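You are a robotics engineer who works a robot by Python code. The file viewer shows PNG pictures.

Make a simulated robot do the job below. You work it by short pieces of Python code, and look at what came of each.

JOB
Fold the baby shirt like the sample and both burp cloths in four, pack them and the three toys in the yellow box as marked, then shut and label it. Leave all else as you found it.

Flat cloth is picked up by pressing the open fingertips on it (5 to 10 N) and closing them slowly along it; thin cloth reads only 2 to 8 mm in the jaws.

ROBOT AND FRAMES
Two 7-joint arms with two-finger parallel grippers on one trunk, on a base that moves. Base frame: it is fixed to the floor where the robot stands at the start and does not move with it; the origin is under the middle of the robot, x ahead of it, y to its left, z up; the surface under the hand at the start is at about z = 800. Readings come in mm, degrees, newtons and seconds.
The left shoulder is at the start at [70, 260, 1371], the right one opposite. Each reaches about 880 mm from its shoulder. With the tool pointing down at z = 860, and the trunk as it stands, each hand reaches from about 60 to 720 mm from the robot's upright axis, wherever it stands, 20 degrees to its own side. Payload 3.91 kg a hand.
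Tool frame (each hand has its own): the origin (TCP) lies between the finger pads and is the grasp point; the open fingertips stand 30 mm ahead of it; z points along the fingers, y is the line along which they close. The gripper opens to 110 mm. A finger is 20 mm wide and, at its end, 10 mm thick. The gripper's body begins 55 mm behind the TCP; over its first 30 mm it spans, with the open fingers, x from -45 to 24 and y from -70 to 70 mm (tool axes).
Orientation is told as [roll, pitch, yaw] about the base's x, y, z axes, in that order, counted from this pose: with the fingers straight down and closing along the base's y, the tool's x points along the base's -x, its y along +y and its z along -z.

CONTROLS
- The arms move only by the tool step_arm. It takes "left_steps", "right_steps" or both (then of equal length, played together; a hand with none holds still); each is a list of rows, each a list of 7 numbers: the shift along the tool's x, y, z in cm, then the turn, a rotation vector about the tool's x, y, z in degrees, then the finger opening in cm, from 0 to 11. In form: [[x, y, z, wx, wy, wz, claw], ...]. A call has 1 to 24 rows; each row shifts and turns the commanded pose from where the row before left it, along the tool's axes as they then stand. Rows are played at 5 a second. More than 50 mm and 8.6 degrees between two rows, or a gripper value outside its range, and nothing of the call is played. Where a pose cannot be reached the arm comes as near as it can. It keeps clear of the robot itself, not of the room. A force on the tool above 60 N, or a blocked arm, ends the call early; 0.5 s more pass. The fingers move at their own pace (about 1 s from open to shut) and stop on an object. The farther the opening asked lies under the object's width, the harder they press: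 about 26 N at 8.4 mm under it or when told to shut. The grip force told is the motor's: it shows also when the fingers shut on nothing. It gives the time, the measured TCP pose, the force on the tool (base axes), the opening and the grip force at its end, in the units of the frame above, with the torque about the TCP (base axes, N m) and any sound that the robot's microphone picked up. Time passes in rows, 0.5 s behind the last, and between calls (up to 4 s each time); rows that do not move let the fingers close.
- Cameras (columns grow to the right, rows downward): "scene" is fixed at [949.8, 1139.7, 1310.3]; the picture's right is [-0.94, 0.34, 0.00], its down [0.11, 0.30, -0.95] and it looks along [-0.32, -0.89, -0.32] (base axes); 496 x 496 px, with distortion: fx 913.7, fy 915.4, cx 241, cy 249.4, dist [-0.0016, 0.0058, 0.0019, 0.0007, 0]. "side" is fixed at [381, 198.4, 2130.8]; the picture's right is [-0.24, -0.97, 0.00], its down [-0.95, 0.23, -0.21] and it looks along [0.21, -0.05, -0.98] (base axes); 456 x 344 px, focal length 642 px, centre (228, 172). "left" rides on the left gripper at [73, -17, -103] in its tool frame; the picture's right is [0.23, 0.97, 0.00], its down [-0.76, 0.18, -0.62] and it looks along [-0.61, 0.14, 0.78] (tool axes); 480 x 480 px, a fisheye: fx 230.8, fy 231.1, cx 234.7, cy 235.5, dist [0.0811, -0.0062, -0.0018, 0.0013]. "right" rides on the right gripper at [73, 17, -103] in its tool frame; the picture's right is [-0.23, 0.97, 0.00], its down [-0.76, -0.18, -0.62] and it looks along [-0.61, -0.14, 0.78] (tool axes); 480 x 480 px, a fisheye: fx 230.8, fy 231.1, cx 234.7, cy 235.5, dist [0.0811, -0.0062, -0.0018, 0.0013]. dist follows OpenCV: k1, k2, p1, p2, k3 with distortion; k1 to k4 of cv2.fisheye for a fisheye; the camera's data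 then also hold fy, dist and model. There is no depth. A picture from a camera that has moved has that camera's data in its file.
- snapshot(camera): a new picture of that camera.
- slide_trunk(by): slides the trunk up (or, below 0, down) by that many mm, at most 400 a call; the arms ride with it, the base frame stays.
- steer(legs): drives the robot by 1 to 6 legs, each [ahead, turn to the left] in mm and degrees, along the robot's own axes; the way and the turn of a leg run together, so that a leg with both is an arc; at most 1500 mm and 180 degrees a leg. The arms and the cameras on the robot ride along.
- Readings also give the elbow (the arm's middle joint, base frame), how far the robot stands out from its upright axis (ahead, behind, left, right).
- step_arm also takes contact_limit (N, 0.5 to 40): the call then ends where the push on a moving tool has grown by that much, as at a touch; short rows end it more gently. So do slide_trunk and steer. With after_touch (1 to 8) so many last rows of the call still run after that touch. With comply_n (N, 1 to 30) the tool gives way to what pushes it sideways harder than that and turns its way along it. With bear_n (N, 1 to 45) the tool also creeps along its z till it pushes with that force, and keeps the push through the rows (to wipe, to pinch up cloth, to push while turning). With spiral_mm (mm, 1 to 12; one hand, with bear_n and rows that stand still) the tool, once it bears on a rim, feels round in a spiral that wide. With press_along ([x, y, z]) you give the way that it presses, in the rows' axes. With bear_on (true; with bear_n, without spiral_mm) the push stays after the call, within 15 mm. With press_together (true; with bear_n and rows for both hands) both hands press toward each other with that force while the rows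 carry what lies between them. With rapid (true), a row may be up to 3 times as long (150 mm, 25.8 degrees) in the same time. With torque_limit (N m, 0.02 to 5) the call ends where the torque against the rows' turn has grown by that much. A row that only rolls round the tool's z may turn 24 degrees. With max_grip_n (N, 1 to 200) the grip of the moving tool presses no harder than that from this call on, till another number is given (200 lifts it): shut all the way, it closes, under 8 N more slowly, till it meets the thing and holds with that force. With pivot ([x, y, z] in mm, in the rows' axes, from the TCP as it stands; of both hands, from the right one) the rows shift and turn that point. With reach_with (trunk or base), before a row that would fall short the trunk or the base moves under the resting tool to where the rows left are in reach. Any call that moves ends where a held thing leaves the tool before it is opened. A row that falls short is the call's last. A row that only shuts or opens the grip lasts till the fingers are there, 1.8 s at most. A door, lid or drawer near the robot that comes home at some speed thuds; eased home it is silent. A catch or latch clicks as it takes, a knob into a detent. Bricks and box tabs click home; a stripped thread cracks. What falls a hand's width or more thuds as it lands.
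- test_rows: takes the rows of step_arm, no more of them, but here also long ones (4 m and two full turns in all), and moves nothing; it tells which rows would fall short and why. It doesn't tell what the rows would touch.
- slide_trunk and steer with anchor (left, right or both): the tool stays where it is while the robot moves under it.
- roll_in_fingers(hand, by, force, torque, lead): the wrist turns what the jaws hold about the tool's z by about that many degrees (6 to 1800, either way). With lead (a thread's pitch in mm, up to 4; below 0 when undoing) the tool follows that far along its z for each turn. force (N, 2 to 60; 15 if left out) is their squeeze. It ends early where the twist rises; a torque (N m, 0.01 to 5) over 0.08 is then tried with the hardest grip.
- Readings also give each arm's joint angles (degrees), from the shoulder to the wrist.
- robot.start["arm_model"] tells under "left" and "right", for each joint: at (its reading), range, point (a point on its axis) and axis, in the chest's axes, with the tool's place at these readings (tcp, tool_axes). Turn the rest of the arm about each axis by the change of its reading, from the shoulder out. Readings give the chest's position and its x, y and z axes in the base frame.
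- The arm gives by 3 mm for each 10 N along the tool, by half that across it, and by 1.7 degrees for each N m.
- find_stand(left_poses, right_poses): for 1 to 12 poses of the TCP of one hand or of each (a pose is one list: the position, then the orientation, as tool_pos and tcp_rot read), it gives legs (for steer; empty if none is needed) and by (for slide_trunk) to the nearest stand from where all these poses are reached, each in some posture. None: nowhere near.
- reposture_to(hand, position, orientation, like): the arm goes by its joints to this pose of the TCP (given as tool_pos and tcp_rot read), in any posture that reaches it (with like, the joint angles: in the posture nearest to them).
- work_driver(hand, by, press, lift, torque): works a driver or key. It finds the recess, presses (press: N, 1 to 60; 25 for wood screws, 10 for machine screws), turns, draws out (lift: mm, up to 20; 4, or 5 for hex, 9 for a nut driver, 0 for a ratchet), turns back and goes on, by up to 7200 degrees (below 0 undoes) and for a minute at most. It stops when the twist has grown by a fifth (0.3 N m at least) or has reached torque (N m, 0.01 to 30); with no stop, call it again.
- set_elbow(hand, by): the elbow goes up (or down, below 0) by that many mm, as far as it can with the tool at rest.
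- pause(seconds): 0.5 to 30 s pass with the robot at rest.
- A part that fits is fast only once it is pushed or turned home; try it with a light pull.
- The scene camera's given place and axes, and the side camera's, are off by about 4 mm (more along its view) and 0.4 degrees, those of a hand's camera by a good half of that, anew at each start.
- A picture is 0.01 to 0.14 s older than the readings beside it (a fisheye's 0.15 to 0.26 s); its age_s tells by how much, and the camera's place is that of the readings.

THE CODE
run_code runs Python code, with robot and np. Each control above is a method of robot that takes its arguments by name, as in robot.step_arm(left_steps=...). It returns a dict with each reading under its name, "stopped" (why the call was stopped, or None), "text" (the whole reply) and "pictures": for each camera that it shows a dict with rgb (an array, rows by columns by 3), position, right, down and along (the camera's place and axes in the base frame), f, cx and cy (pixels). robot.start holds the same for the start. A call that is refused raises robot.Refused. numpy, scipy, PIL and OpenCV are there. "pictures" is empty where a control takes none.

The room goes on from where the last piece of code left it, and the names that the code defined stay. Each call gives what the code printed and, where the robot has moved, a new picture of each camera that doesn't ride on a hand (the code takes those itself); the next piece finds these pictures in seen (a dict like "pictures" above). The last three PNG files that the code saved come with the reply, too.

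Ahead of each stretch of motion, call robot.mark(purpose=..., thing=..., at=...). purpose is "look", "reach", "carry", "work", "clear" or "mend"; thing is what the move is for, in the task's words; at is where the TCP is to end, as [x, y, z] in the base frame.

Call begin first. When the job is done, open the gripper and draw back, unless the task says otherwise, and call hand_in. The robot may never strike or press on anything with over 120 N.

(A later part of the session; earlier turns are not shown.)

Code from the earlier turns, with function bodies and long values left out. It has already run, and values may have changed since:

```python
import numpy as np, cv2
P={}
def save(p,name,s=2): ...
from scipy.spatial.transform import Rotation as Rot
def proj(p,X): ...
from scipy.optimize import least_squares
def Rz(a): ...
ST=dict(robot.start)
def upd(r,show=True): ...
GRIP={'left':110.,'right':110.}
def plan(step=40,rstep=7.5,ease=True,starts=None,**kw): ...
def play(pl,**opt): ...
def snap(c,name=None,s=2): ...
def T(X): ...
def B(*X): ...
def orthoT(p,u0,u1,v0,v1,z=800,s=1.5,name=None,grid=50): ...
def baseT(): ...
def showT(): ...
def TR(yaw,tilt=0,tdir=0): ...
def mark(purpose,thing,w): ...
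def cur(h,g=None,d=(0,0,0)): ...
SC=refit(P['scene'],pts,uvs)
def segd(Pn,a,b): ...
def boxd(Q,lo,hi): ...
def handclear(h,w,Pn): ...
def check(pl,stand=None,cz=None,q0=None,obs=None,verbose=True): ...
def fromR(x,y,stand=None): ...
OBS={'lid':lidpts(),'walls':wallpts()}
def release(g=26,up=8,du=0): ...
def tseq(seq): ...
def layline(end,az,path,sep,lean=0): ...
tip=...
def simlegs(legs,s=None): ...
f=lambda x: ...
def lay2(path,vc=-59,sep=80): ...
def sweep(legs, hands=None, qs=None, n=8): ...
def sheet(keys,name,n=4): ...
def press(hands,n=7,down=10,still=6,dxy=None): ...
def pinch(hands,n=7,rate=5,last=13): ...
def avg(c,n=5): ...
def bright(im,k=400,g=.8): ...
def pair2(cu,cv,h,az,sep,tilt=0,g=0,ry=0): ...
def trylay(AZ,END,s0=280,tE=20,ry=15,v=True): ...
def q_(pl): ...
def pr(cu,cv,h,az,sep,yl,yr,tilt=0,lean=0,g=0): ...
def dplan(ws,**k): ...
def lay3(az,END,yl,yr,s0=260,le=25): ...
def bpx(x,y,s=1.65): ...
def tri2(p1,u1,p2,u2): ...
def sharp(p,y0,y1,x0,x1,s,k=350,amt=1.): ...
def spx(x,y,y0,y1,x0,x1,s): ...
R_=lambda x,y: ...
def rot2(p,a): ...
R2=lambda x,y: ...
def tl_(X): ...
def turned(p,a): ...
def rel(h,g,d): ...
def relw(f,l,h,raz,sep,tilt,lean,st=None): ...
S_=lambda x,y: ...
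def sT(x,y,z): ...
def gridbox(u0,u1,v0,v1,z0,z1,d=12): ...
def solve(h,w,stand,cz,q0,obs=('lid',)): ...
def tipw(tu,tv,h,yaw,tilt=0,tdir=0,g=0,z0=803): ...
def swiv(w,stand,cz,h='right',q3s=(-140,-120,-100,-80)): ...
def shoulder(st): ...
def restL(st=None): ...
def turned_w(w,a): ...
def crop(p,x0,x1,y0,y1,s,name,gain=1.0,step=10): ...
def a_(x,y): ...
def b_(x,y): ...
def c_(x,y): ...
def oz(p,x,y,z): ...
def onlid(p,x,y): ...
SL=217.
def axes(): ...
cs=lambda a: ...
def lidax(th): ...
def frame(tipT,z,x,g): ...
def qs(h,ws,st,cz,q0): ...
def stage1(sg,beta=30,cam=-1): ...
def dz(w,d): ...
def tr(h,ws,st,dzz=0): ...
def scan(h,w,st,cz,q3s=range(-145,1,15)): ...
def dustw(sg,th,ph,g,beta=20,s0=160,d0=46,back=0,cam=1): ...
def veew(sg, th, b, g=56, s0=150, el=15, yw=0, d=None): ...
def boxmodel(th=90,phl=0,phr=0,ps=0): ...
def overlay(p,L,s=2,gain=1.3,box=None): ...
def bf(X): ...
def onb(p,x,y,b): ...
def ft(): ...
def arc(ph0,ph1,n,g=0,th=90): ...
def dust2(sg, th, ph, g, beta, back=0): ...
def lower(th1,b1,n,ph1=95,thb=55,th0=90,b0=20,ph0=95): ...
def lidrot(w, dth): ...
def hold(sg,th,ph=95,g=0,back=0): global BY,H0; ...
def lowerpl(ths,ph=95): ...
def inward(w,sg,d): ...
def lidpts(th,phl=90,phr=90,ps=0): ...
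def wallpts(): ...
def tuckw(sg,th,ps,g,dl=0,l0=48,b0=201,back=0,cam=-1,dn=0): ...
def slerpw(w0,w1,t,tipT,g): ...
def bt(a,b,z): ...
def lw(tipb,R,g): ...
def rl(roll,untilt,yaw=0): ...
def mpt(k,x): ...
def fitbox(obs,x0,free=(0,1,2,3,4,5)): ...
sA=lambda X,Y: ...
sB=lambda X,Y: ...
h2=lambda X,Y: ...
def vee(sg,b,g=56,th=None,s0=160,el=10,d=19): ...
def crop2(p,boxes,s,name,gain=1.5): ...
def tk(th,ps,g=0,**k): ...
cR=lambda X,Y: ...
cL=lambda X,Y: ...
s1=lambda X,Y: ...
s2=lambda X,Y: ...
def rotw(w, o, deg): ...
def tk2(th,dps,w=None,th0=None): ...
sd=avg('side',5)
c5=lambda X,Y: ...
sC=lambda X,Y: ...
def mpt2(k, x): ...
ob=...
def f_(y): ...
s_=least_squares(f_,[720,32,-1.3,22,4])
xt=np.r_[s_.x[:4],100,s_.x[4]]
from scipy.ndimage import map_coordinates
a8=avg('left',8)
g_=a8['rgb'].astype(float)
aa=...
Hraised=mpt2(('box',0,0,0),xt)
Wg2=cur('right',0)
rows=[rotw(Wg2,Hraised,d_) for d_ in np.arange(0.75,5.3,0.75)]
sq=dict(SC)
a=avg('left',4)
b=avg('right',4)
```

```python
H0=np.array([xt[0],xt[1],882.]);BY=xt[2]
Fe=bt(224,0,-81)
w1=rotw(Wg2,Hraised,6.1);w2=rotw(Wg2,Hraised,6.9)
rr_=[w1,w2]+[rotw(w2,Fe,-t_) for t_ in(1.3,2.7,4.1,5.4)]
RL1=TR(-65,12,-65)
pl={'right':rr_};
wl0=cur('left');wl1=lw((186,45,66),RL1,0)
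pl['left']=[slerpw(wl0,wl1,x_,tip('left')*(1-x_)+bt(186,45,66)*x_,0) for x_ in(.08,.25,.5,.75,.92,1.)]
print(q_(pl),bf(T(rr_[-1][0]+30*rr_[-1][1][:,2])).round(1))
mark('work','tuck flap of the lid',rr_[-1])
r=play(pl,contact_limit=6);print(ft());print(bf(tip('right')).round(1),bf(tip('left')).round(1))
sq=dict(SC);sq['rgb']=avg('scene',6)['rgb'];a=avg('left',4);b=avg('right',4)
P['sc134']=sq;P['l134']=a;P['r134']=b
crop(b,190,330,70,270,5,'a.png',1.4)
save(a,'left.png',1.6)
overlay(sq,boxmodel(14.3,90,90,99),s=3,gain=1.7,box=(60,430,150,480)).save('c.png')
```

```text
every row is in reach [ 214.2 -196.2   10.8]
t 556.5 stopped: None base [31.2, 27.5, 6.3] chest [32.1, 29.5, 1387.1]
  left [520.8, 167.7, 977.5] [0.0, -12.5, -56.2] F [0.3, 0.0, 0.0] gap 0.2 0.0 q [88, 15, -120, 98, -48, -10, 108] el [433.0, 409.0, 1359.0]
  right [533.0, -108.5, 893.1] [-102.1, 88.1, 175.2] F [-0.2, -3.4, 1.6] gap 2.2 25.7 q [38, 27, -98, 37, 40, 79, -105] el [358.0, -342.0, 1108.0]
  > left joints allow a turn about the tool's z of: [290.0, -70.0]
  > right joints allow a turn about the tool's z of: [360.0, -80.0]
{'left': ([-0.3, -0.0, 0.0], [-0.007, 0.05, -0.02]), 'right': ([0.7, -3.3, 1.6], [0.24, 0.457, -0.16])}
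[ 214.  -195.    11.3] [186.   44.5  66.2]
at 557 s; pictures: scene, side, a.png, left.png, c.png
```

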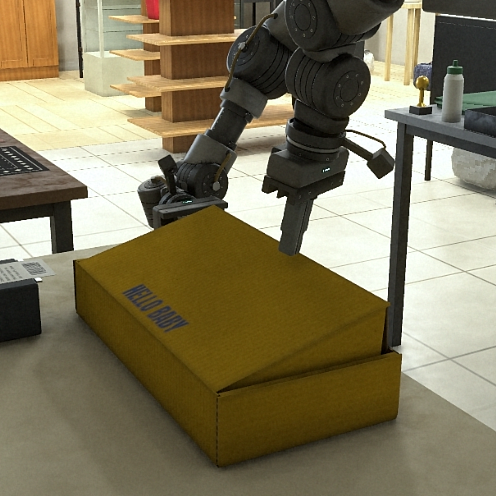

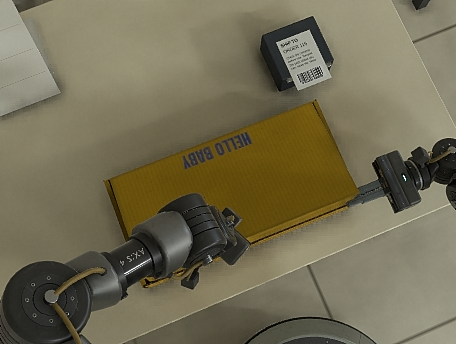

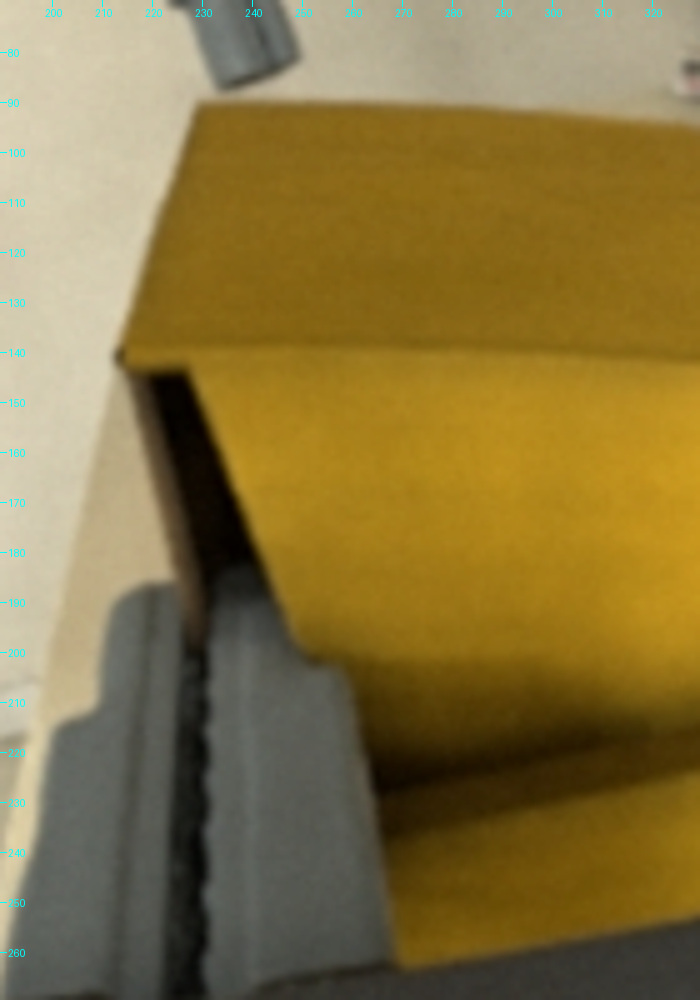

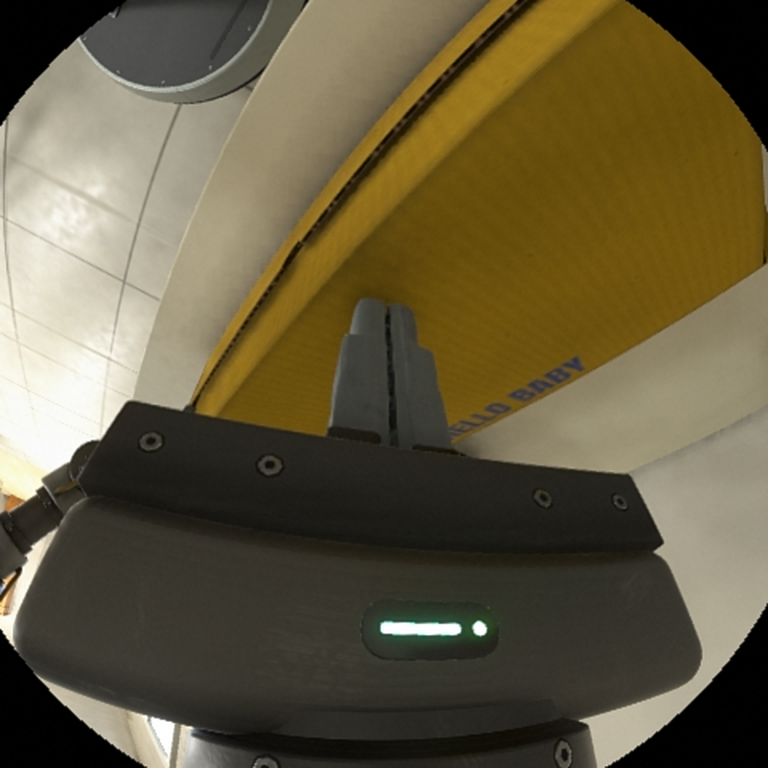

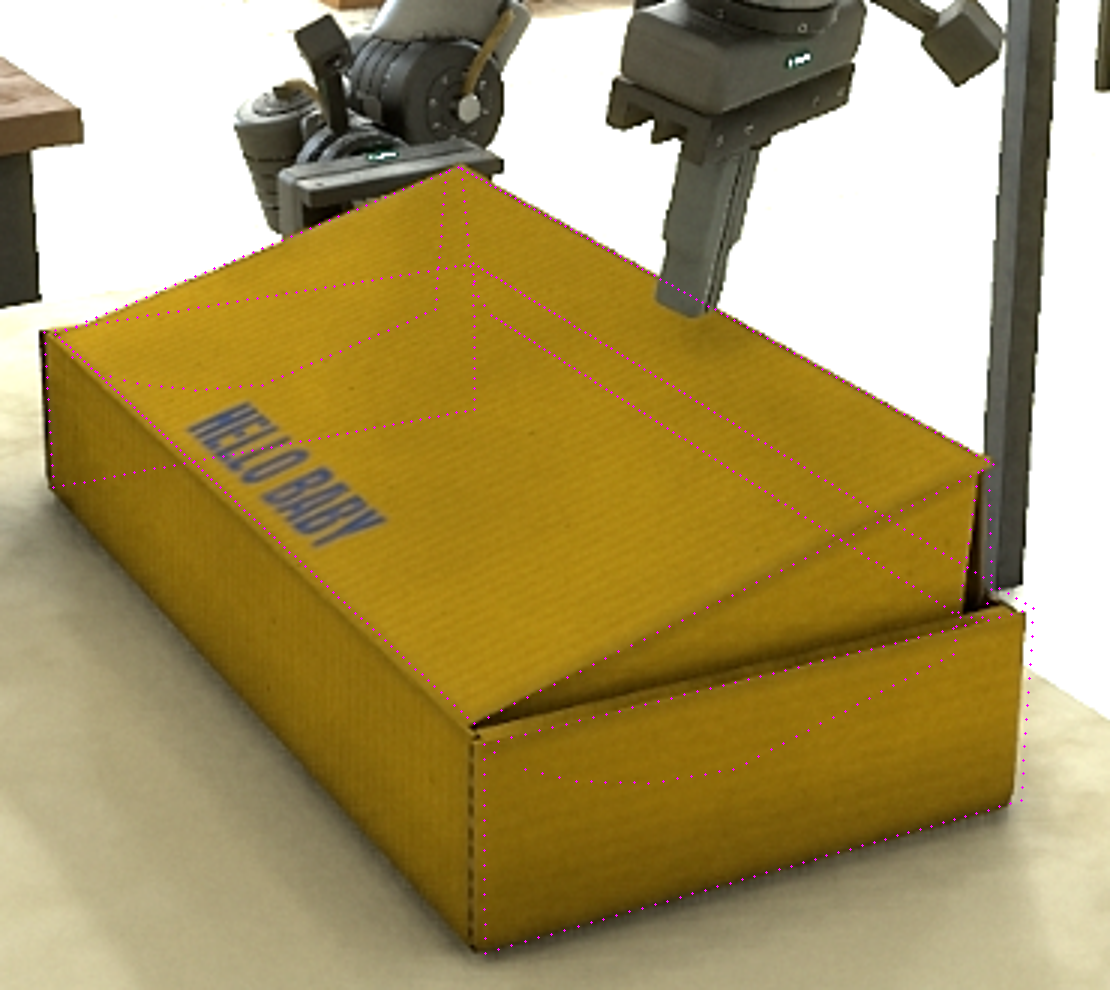

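```python
mark('reach','lid of the yellow box',lw((186,45,52),RL1,0))
r=play(plan(step=3,ease=False,left=[lw((186,45,46),RL1,0)]),contact_limit=2);print(ft(),bf(tip('left')).round(1))
wg=cur('right',0);cr_=H0+SL*lidax(14.3)[0]
w1=rotw(wg,cr_,-2.2);A_=B(*axes()[0])
w2=(w1[0]+4.4*A_,w1[1],12.5)
mark('clear','tuck flap of the lid',(w2[0]-50*w2[1][:,2],w2[1],12.5))
r=play({'right':[w1,w2,w2]});print(ft(),ST['right_finger_gap'])
b=avg('right',3);crop(b,190,330,70,270,5,'a.png',1.4)
```

```text
t 558.3 stopped: stopped in row 6 (left hand): the force on the tool changed by as much as was asked; the commanded pose now lies on the row's line, as far along as the tool got base [31.2, 27.5, 6.3] chest [32.0, 29.9, 1387.1]
  left [520.9, 167.6, 966.7] [0.0, -11.9, -56.2] F [0.8, -0.2, 0.7] gap 0.2 0.1 q [87, 14, -121, 96, -48, -10, 107] el [434.0, 405.0, 1351.0]
  right [533.4, -108.7, 893.1] [-97.2, 87.4, -179.9] F [-1.1, -2.5, 1.5] gap 2.2 25.9 q [38, 27, -98, 37, 39, 79, -105] el [358.0, -343.0, 1109.0]
  > left joints allow a turn about the tool's z of: [290.0, -70.0]
  > stopped in row 6 (left hand): the force on the tool changed by as much as was asked; the commanded pose now lies on the row's line, as far along as the tool got
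{'left': ([-0.8, -0.3, 0.7], [0.044, 0.046, -0.01]), 'right': ([1.4, -2.3, 1.5], [0.277, 0.411, -0.15])} [186.1  44.6  55.3]
t 559.0 stopped: None base [31.2, 27.5, 6.3] chest [32.0, 30.0, 1387.1]
  left [520.3, 167.7, 966.6] [0.0, -11.8, -56.2] F [-0.2, -0.1, 0.5] gap 0.4 0.1 q [87, 14, -121, 96, -48, -10, 107] el [434.0, 405.0, 1351.0]
  right [528.0, -108.9, 893.4] [-95.0, 86.2, -177.7] F [0.6, -2.5, 2.5] gap 12.3 0.3 q [38, 28, -100, 39, 40, 77, -104] el [357.0, -349.0, 1111.0]
  > right joints allow a turn about the tool's z of: [360.0, -90.0]
{'left': ([0.2, -0.1, 0.5], [0.041, 0.066, -0.02]), 'right': ([-0.3, -2.6, 2.5], [0.239, 0.023, -0.13])} 12.3
at 559 s; pictures: scene, side, a.png
```

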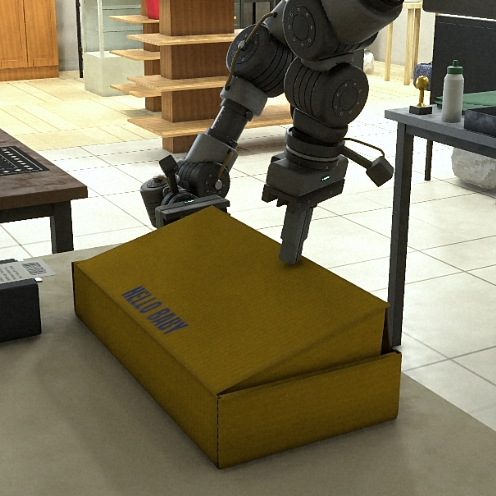

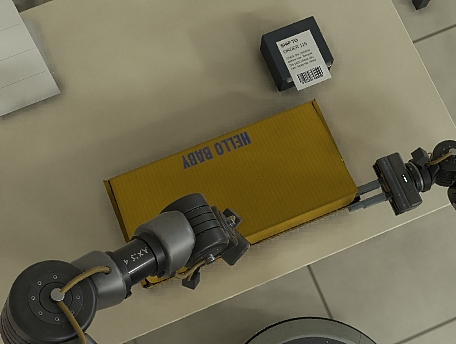

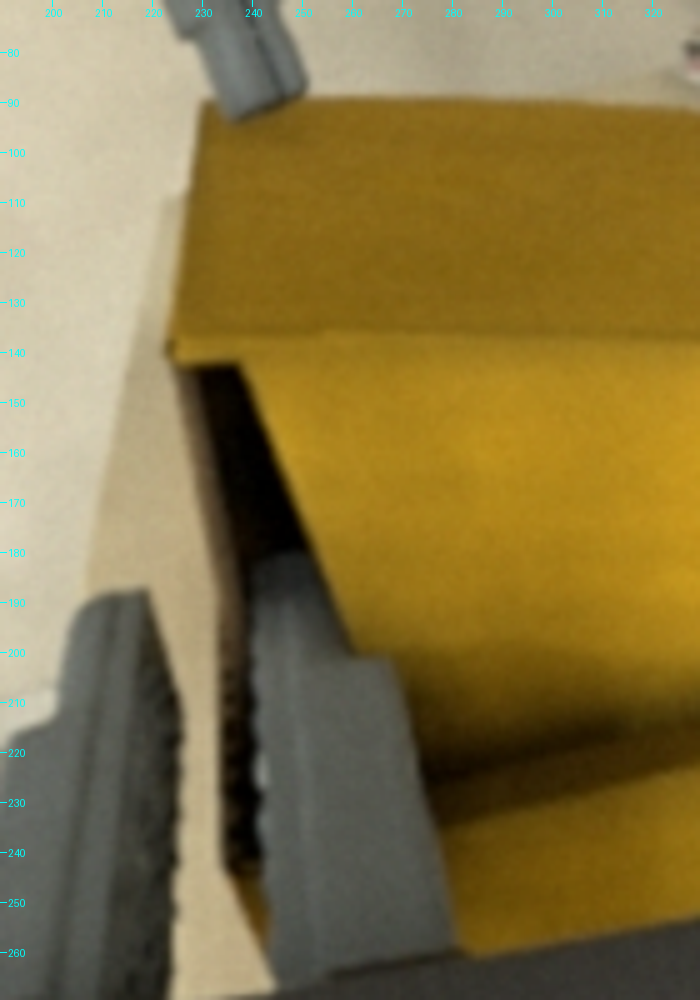

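```python
w=cur('right');outs=[(w[0]-d_*w[1][:,2]+[0,0,z_],w[1],12.5) for d_,z_ in((8,.5),(20,1),(36,2),(55,6))]
r=play({'right':outs});print(ft())
if not r['stopped']:
    t0_=bf(tip('left'));rad=np.hypot(t0_[0],t0_[2]);an=np.degrees(np.arctan2(t0_[2],t0_[0]))
    rows=[lw((rad*cs(x_)[0],45,rad*cs(x_)[1]),TR(-65,12,-65),0) for x_ in np.linspace(an,0.3,12)[1:]]
    mark('work','lid of the yellow box',rows[-1])
    r=play({'left':rows},contact_limit=16);print(ft(),bf(tip('left')).round(1),r.get('sound'),[l for l in r['text'].split('\n') if 'sound' in l or 'click' in l])
sq=dict(SC);sq['rgb']=avg('scene',6)['rgb'];a=avg('left',4);b=avg('right',4)
P['sc135']=sq;P['l135']=a;P['r135']=b
save(b,'right.png',1.6);save(a,'left.png',1.6)
overlay(sq,boxmodel(0,90,90,90)[:1],s=3,gain=1.7,box=(60,430,200,480)).save('c.png')
```

```text
t 560.3 stopped: None base [31.2, 27.5, 6.3] chest [31.9, 29.7, 1387.1]
  left [520.6, 167.5, 966.5] [0.0, -11.8, -56.2] F [0.4, 0.5, -0.1] gap 0.2 0.1 q [87, 14, -121, 96, -48, -10, 107] el [434.0, 404.0, 1350.0]
  right [534.0, -163.7, 898.9] [-94.9, 86.2, -177.6] F [-0.6, -2.4, 1.7] gap 12.1 0.0 q [37, 31, -93, 34, 37, 86, -104] el [350.0, -365.0, 1113.0]
  > right joints allow a turn about the tool's z of: [310.0, -80.0]
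{'left': ([-0.5, 0.4, -0.1], [0.059, 0.089, -0.02]), 'right': ([0.9, -2.3, 1.7], [0.277, 0.038, -0.14])}
t 562.9 stopped: None base [31.2, 27.5, 6.3] chest [31.9, 29.8, 1387.1]
  left [512.5, 166.9, 913.2] [0.1, -12.1, -56.7] F [1.9, -0.1, 2.4] gap 0.2 0.1 q [80, 13, -122, 91, -44, -13, 102] el [428.9, 399.0, 1308.0]
  right [534.2, -163.8, 898.7] [-95.2, 86.2, -177.9] F [-0.3, -2.5, 1.7] gap 12.1 0.1 q [37, 31, -93, 34, 37, 87, -105] el [350.0, -364.0, 1113.0]
  > left joints allow a turn about the tool's z of: [280.0, -80.0]
{'left': ([-1.9, -0.4, 2.4], [0.031, -0.006, -0.01]), 'right': ([0.6, -2.4, 1.7], [0.277, 0.038, -0.11])} [194.4  45.    1.9] None []
at 563 s; pictures: scene, side, right.png, left.png, c.png
```

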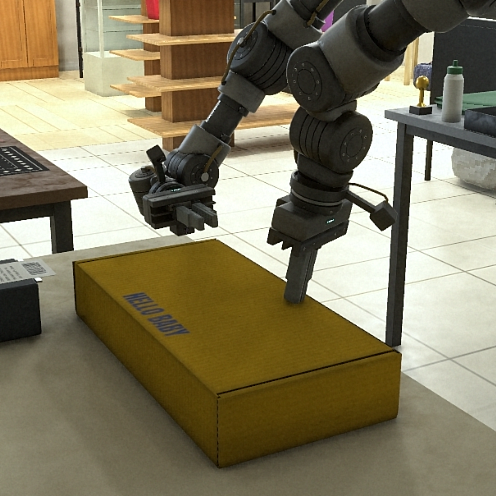

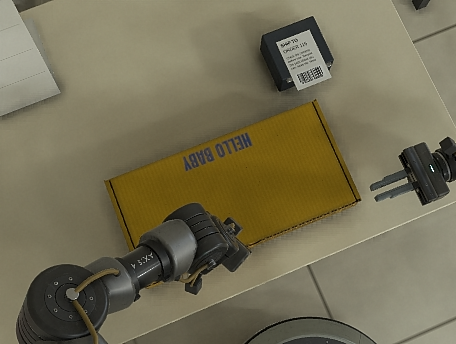

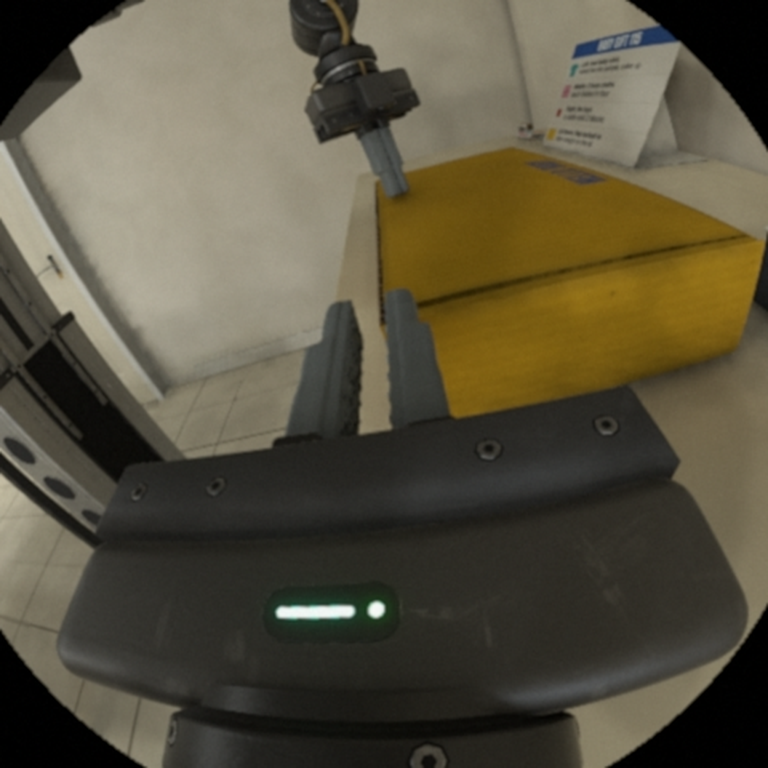

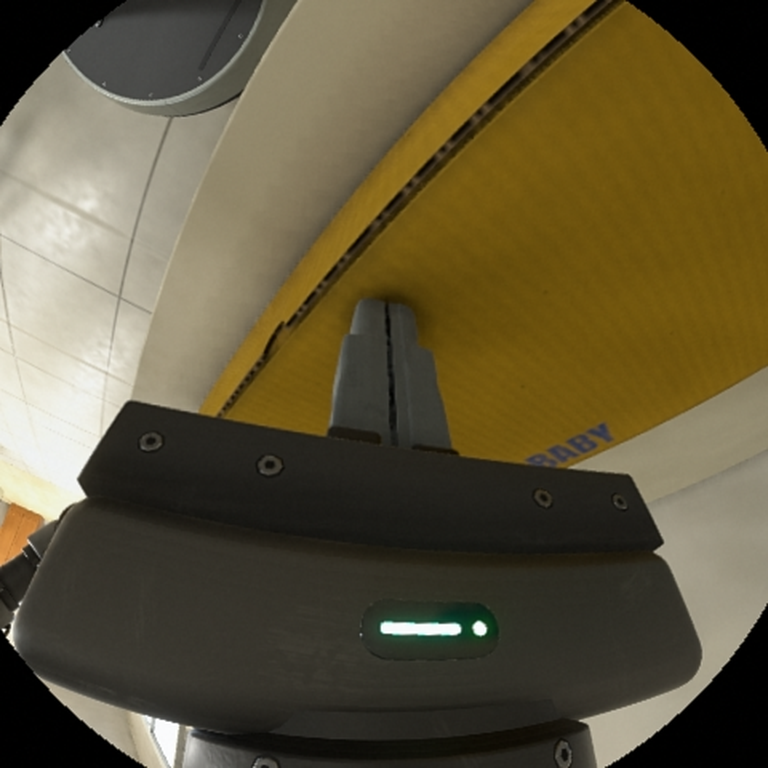

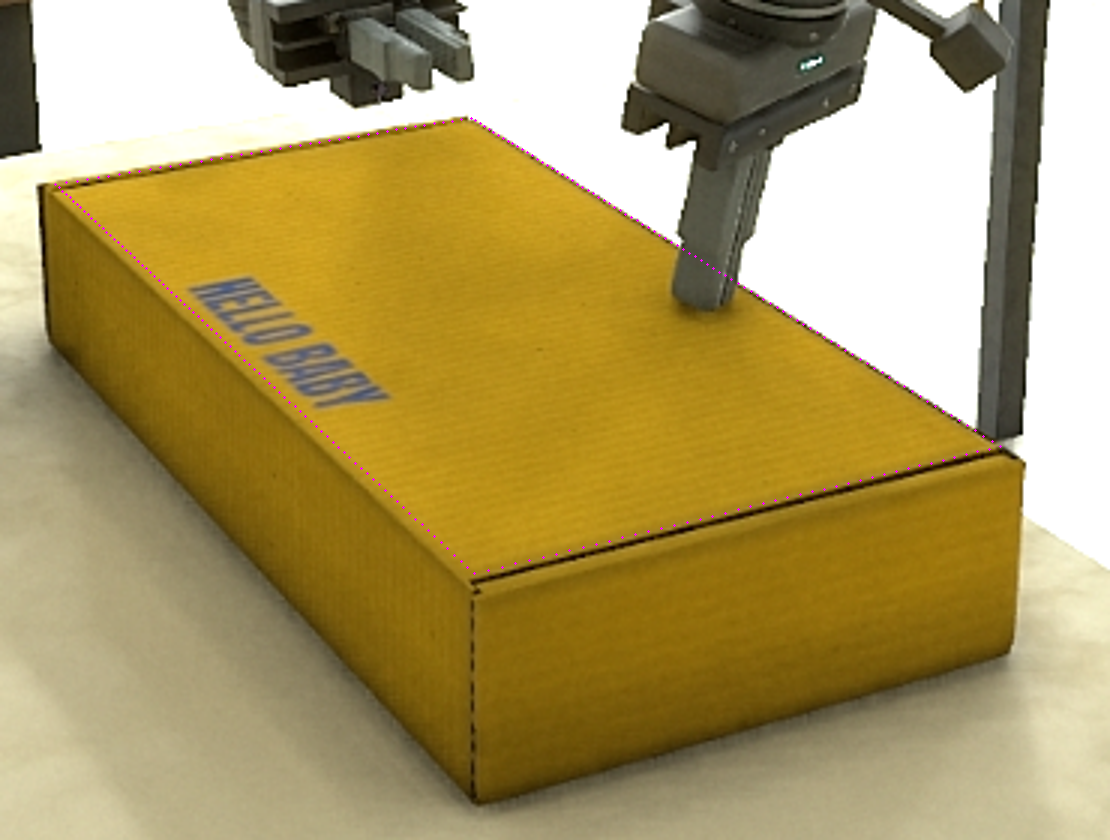

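```python
sd=avg('side',6);P['s135']=sd
def labw(u,v,z,g,gam=22,pitch=10,yaw=0,back=0):
    # jaws lie in a plane pitched about v; the fingers point gam degrees to the left in it
    c,s=cs(gam);Q=Rz(yaw)@Rot.from_rotvec([0,np.radians(pitch),0]).as_matrix()
    z_=Q@np.array([c,s,0]);x_=Q@np.array([s,-c,0]);return frame(np.array([u,v,z])-back*z_,z_,x_,g)
wr=cur('right');pre=labw(775.5,-226,872,30,back=42)
way=[slerpw(wr,pre,.3,(560,-250,925),20),slerpw(wr,pre,.7,(660,-265,905),28),pre,labw(775.5,-226,872,30),labw(772,-226,925,0),labw(660,-100,945,0),labw(577,15,925,0),labw(577,15,894,0),labw(535,0,897,14)]
for st,dzs in((baseT(),(0,-80,-150,-220)),((110,22,-2.4),(0,-80)),((170,22,-2.4),(0,-80))):
    for d_ in dzs: print(np.round(st),d_,tr('right',way,st,d_)[:260])
for w in way[3:8:2]+way[7:8]: print(scan('right',w,baseT(),1240,range(-130,11,20)))
```

```text
[35. 22. -2.] 0 every row is in reach
[35. 22. -2.] -80 every row is in reach
[35. 22. -2.] -150 every row is in reach
[35. 22. -2.] -220 every row is in reach
[110.  22.  -2.] 0 every row is in reach
[110.  22.  -2.] -80 every row is in reach
[170.  22.  -2.] 0 every row is in reach
[170.  22.  -2.] -80 every row is in reach
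[[70, 31, -130, 69, 43, -19, 6], [61, 35, -110, 71, 35, -13, -5], [52, 36, -90, 72, 25, -8, -16], [43, 35, -70, 73, 15, -5, -28], [35, 31, -50, 74, 3, -4, -40], [28, 24, -30, 74, -10, -4, -53], [25, 15, -10, 73, -23, -7, -68], [24, 5, 10, 71, -36, -14, -83]]
[[73, 30, -130, 107, 59, -46, -25], [61, 35, -110, 108, 48, -41, -33], [48, 36, -90, 108, 37, -38, -39], [36, 34, -70, 109, 26, -36, -47], [24, 28, -50, 109, 13, -34, -55], [14, 17, -30, 109, -1, -33, -64], [8, 2, -10, 109, -19, -34, -75], [8, -15, 10, 108, -36, -38, -86]]
[[46, 17, -110, 105, 71, -43, -60], [32, 18, -90, 106, 57, -37, -68], [19, 15, -70, 107, 42, -32, -75], [7, 8, -50, 108, 26, -29, -84], [-4, -5, -30, 109, 7, -27, -94], [-10, -22, -10, 109, -14, -27, -106]]
[[46, 17, -110, 105, 71, -43, -60], [32, 18, -90, 106, 57, -37, -68], [19, 15, -70, 107, 42, -32, -75], [7, 8, -50, 108, 26, -29, -84], [-4, -5, -30, 109, 7, -27, -94], [-10, -22, -10, 109, -14, -27, -106]]
at 563 s; pictures: scene, side
```

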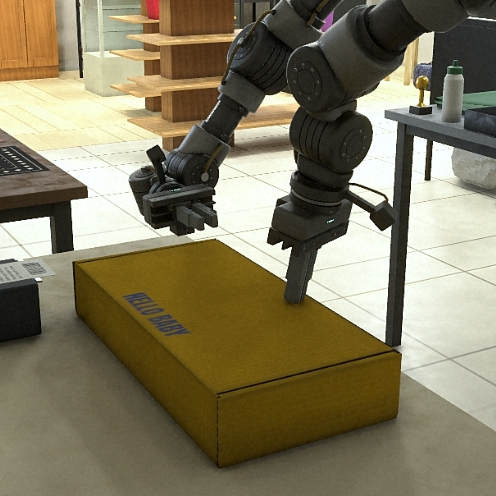

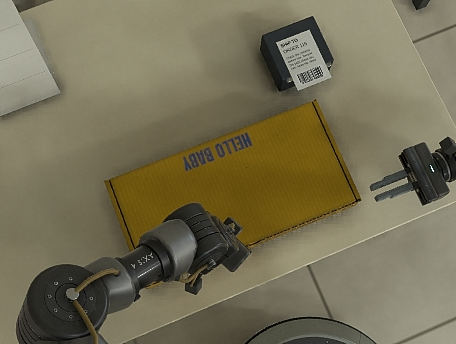

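```python
sD=lambda X,Y:(60+X/3-.5,200+Y/3-.5);h16=lambda X,Y:(X/1.6-.5,Y/1.6-.5)
obs=[(sq,('box',-3,230,-81),sD(477,803)),(sq,('box',-3,230,-2),sD(477,590)),(sq,('box',224,230,-81),sD(1011,653)),(sq,('box',224,230,-2),sD(1025,463)),(sq,('box',-3,-230,-81),sD(48,340)),(sq,('box',-3,-230,-2),sD(38,185)),
(sd,('box',-3,230,-2),(103.5,180)),(sd,('box',-3,-230,-2),(315.5,99)),(sd,('box',224,-230,-2),(361,201)),(b,('box',-3,-230,-2),h16(762,241)),(b,('box',-3,-230,-81),h16(739,348))]
xf=fitbox(obs,[730,33,-1,0,90,90,90],free=(0,1,2))
H0=np.array([xf[0],xf[1],882.]);BY=xf[2]
OBS['lid']=np.array([bt(a_,b_,0) for a_ in np.arange(-3,225,7.55) for b_ in np.arange(-230,231,7.66)]);OBS['walls']=wallpts()
OBS['disp']=np.array([[u,v,z] for u in np.arange(794,902,6) for v in np.arange(-267,-148,6) for z in (810,840,869)]+[[784,v,870] for v in np.arange(-259,-156,4)])
pre=labw(775.5,-226,872,30,back=45)
ws=[slerpw(wr,pre,.3,(555,-250,922),20),slerpw(wr,pre,.72,(655,-262,905),28),pre]
plr=plan(right=ws,rstep=8.3);print(len(plr['right']))
for k in('lid','walls','table','disp'): print(k,[round(min(handclear('right',w,OBS[k]).values())) for w in plr['right']+[labw(775.5,-226,872,30)]])
check(plr)
```

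```text
[730.6  33.4  -0.9   0.   90.   90.   90. ] side off [-0.6  7.1] res [-0.4, 0.8, -0.8, 2.2, 1.6, -0.4, 1.1, -1.0, -0.5, -0.4, -0.2, -0.5, -0.4, 0.1, 0.2, -0.1, 0.2, -0.2, 1.5, 1.4, -0.4, 2.2]
15
lid [28, 41, 51, 59, 62, 63, 63, 63, 63, 63, 62, 58, 51, 44, 38, 21]
walls [28, 42, 52, 59, 63, 64, 64, 64, 64, 63, 62, 58, 51, 42, 37, 20]
table [45, 43, 40, 37, 35, 32, 27, 24, 22, 23, 25, 26, 29, 30, 29, 22]
disp [225, 226, 224, 220, 206, 191, 174, 157, 140, 125, 110, 92, 74, 57, 49, 15]
right err 0 {'lid': (28, 'fing', 0), 'walls': (28, 'fing', 0), 'disp': (49, 'fing', 14), 'table': (15, 'wrist', 7)} q [27, 22, -46, 50, 7, 19, -48] elbow [ 272. -368. 1077.]
at 563 s; pictures: none, as the robot has not moved
```

```python
ws=[slerpw(wr,pre,.3,(555,-250,932),20),slerpw(wr,pre,.72,(655,-262,918),28),pre]
hovL=lw((120,130,85),TR(-75,12,-75),0)
pl=plan(right=ws,left=[lw((190,50,30),TR(-66,12,-66),0),hovL],rstep=8.3);t=q_(pl);print(t)
if 'every row' in t:
    mark('reach','label',labw(775.5,-226,872,30))
    r=play(pl);showT();print(ft(),tip('right').round(1))
    b=avg('right',5);P['r136']=b;sq=dict(SC);sq['rgb']=avg('scene',8)['rgb'];P['sc136']=sq;sd=avg('side',5);P['s136']=sd
    save(b,'right.png',2);crop(sq,0,130,200,330,8,'a.png',1.2);overlay(sq,boxmodel(0,90,90,90)[:1],s=3,gain=1.7,box=(60,430,200,480)).save('c.png')
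```

```text
every row is in reach
t 566.5 stopped: None base [31.2, 27.5, 6.3] chest [31.7, 29.5, 1386.0]
  left [578.4, 262.2, 995.2] [-0.1, -11.9, -66.0] F [0.2, -0.1, -0.4] gap 0.2 0.1 q [92, 22, -125, 87, -45, 5, 84] el [417.0, 455.0, 1383.0]
  right [737.2, -144.2, 883.2] [-80.7, -3.8, 120.3] F [-1.4, -1.3, 1.9] gap 29.3 0.1 q [27, 23, -47, 50, 8, 19, -46] el [326.0, -324.0, 1077.0]
  > left joints allow a turn about the tool's z of: [260.0, -100.0]
  > right joints allow a turn about the tool's z of: [360.0, -200.0]
baseT [35.  22.5 -2.4] chest z 1386.0
  T left [611.4 171.7 995.2] [ -0.1 -11.9 -74.7] elbow [ 481.  387. 1383.]
  T right [ 706.9 -254.1  883.2] [-80.7  -3.8 111.6] elbow [ 273. -370. 1077.]
{'left': ([-0.2, -0.1, -0.4], [-0.004, 0.03, -0.01]), 'right': ([1.6, -1.1, 1.9], [0.102, 0.216, 0.03])} [ 734.3 -242.9  878.4]
at 567 s; pictures: scene, side, right.png, a.png, c.png
```

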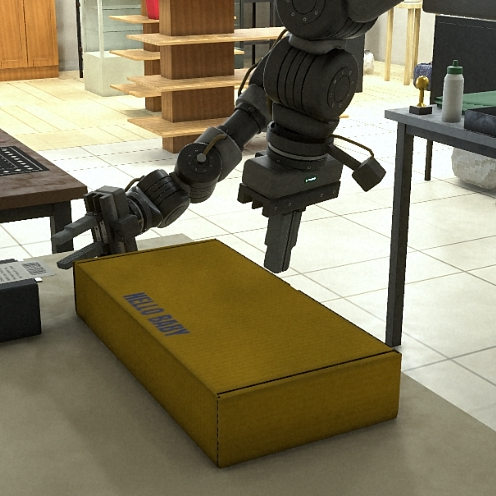

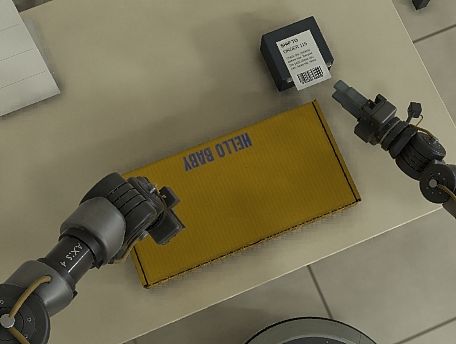

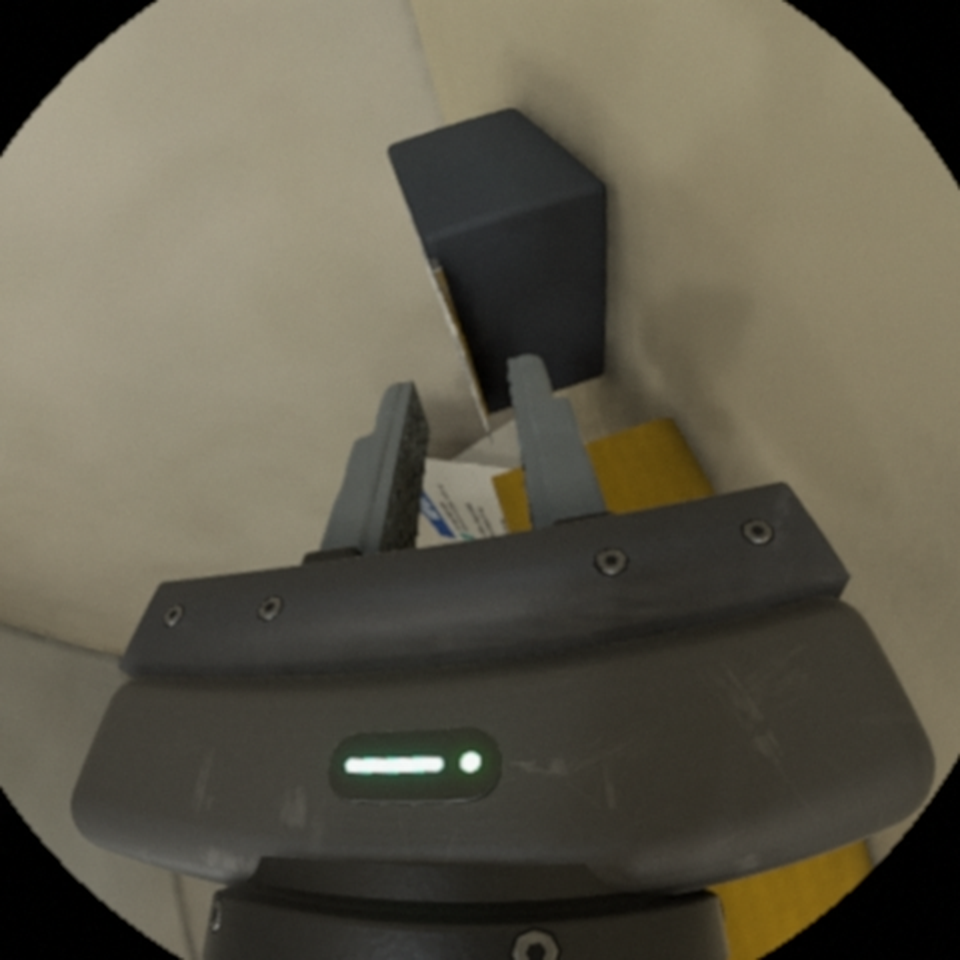

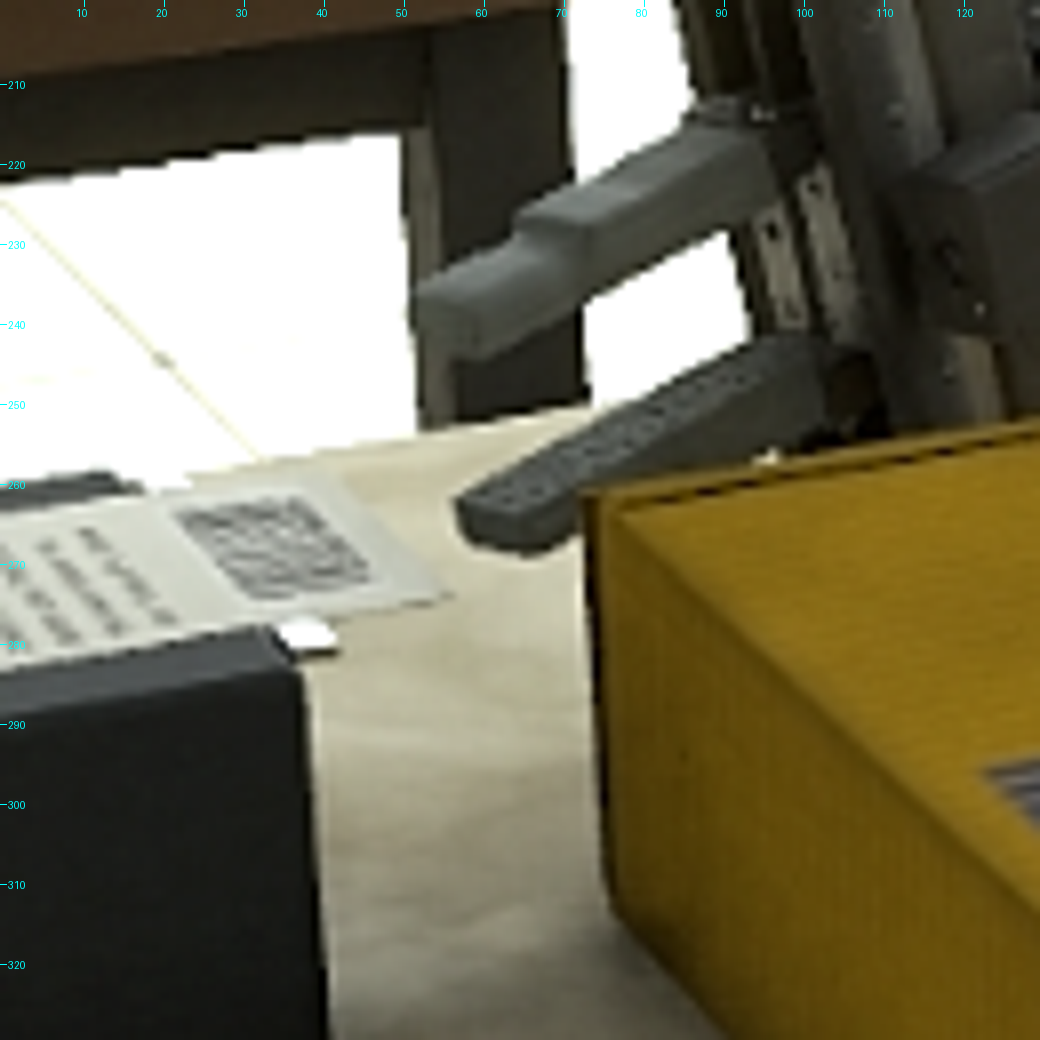

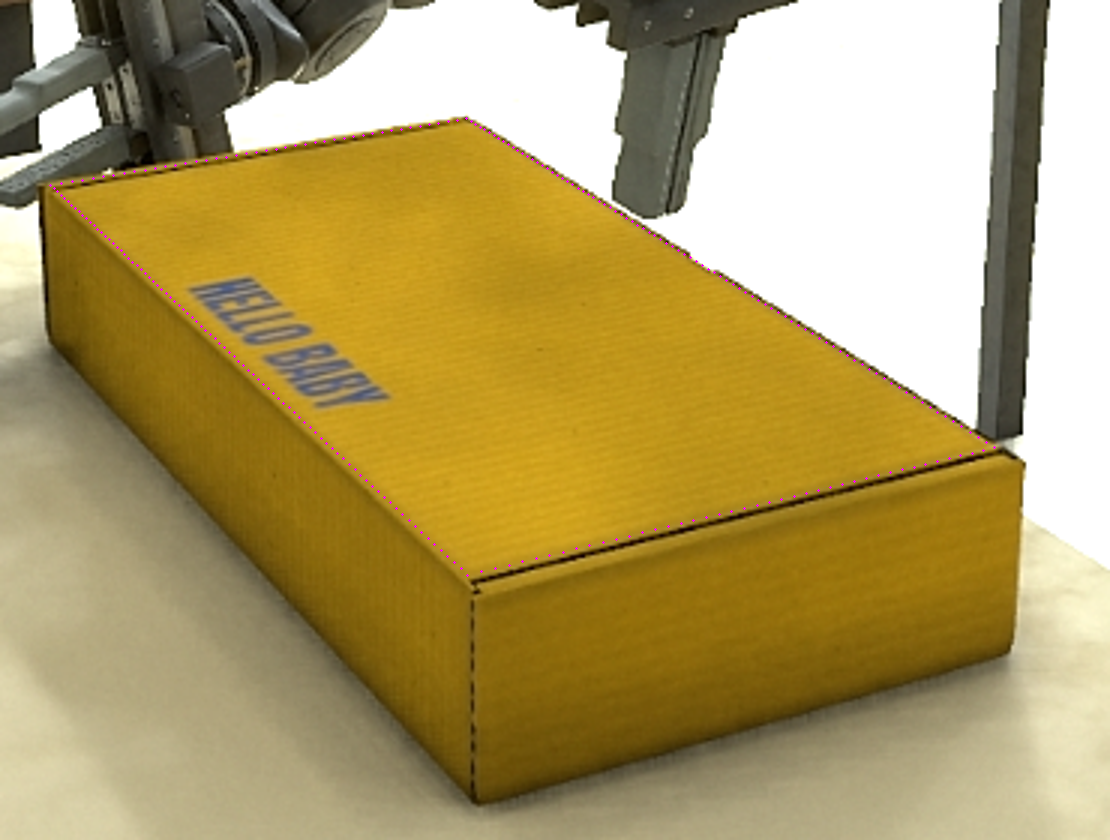

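```python
crop(b,195,275,105,235,8,'a.png',1.5)
print('cam',T(b['position']).round(1))
LB=[[np.array([759,-169,z]),np.array([759,-247,z]),np.array([875,-247,z]),np.array([875,-169,z]),np.array([759,-169,z])] for z in(872.,)]+[[np.array([784,-158,870.]),np.array([784,-258,870.])],[np.array([794,-267,870.]),np.array([794,-267,801.]),np.array([794,-149,801.]),np.array([794,-149,870.])],[np.array([901,-267,870.]),np.array([901,-267,801.]),np.array([794,-267,801.])]]
overlay(b,LB,s=5,gain=1.6,box=(180,320,40,240)).save('b.png')
r114=P['r114'];orthoT(r114,730,920,-300,-130,z=872,s=4,name='c.png',grid=10)
```

```text
cam [ 636.8 -360.3  877.9]
at 567 s; pictures: a.png, b.png, c.png
```

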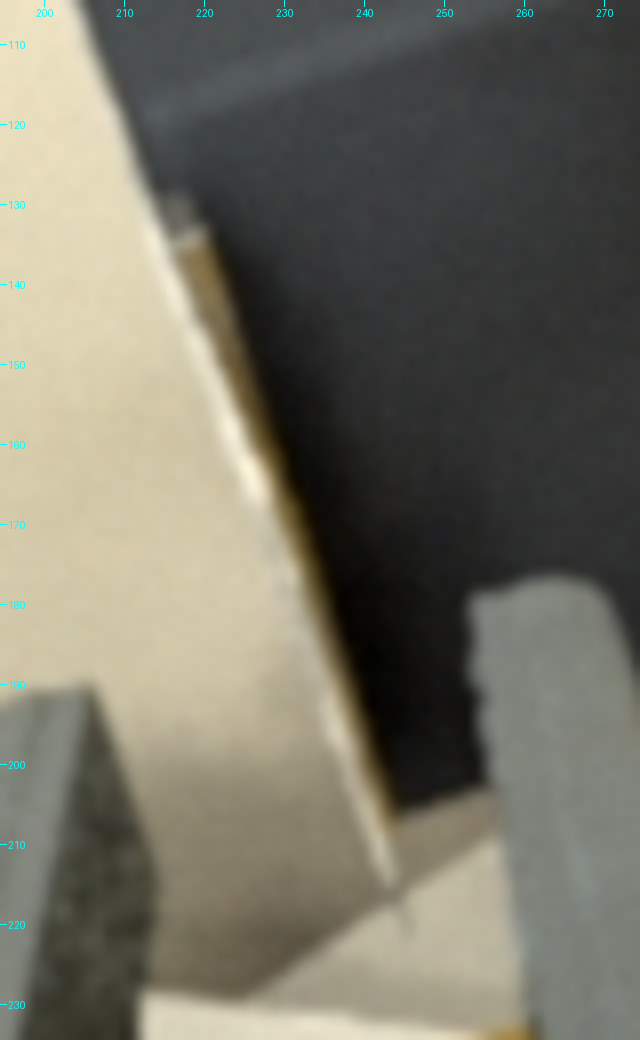

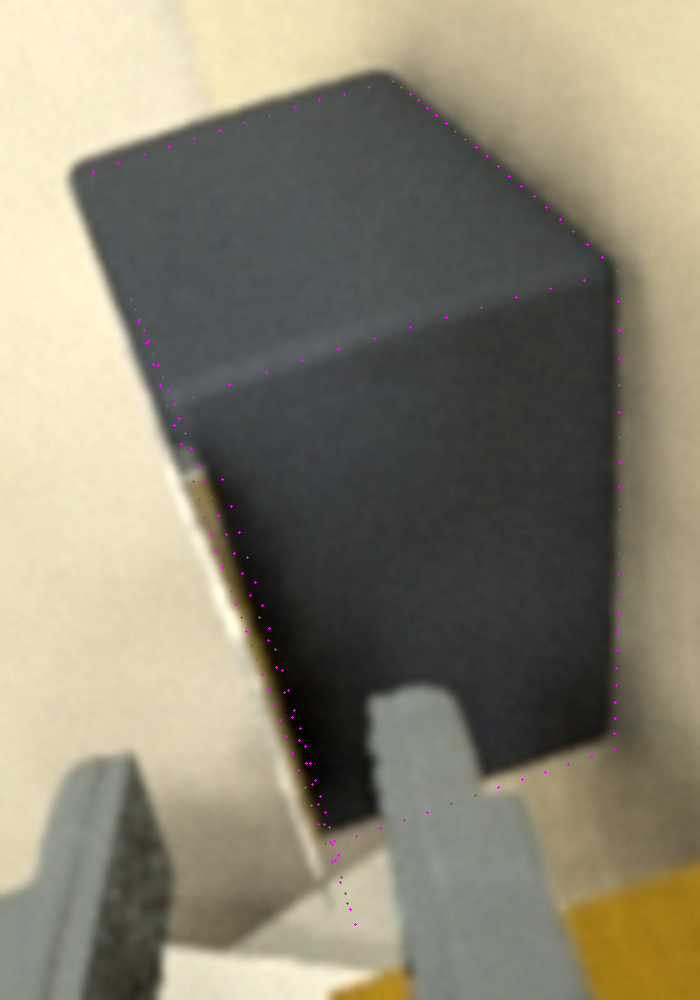

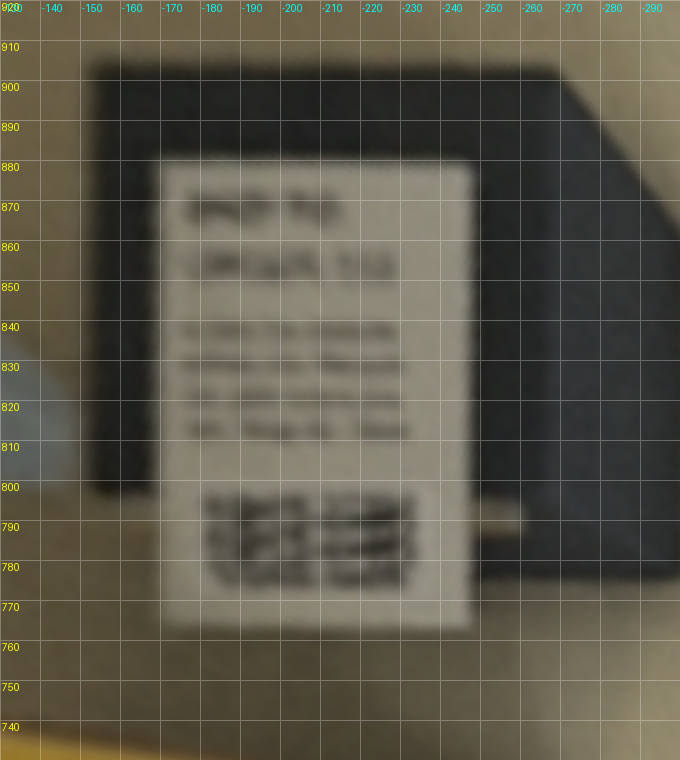

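```python
gw=labw(778,-226,874.5,22)
mark('reach','label',gw)
r=play(plan(step=18,right=[gw]));print(ft(),tip('right').round(1))
b0=snap('right')
if not r['stopped']:
    r=robot.step_arm(right_steps=[[0,0,0,0,0,0,0]]);GRIP['right']=0;upd(r,True);print(ft())
b=avg('right',4);P['r137']=b;sq=dict(SC);sq['rgb']=avg('scene',6)['rgb']
save(np.hstack([b0['rgb'][20:300,130:350],b['rgb'][20:300,130:350]]),'right.png',3);crop(sq,0,130,200,330,7,'a.png',1.2)
```

```text
t 567.9 stopped: None base [31.2, 27.5, 6.3] chest [31.7, 29.7, 1386.0]
  left [578.2, 262.0, 995.1] [-0.1, -11.9, -66.0] F [0.2, 0.0, -0.3] gap 0.2 0.1 q [92, 22, -125, 87, -45, 5, 84] el [417.0, 455.0, 1383.0]
  right [777.6, -120.7, 879.1] [-80.7, -3.8, 120.4] F [-1.4, -1.3, 1.9] gap 22.2 0.0 q [36, 14, -48, 30, 6, 27, -47] el [372.0, -262.0, 1097.0]
  > right joints allow a turn about the tool's z of: [270.0, -160.0]
{'left': ([-0.2, -0.0, -0.3], [0.006, 0.031, -0.02]), 'right': ([1.6, -1.1, 1.9], [0.102, 0.216, 0.04])} [ 777.8 -225.7  874.3]
t 568.7 stopped: None base [31.2, 27.5, 6.3] chest [30.9, 30.2, 1386.1]
  left [577.7, 262.4, 995.2] [-0.1, -11.9, -66.0] F [0.2, 0.4, -0.1] gap 0.2 0.1 q [92, 22, -125, 87, -44, 5, 84] el [417.0, 455.0, 1383.0]
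  right [778.0, -120.6, 882.7] [-81.4, -3.7, 120.4] F [-2.6, -2.0, 8.3] gap 0.2 26.1 q [36, 14, -48, 30, 6, 28, -47] el [372.0, -262.0, 1097.0]
  > right joints allow a turn about the tool's z of: [270.0, -160.0]
{'left': ([-0.3, 0.4, -0.1], [0.044, 0.046, -0.01]), 'right': ([2.8, -1.6, 8.3], [0.046, -0.115, -0.06])}
at 569 s; pictures: scene, side, right.png, a.png
```

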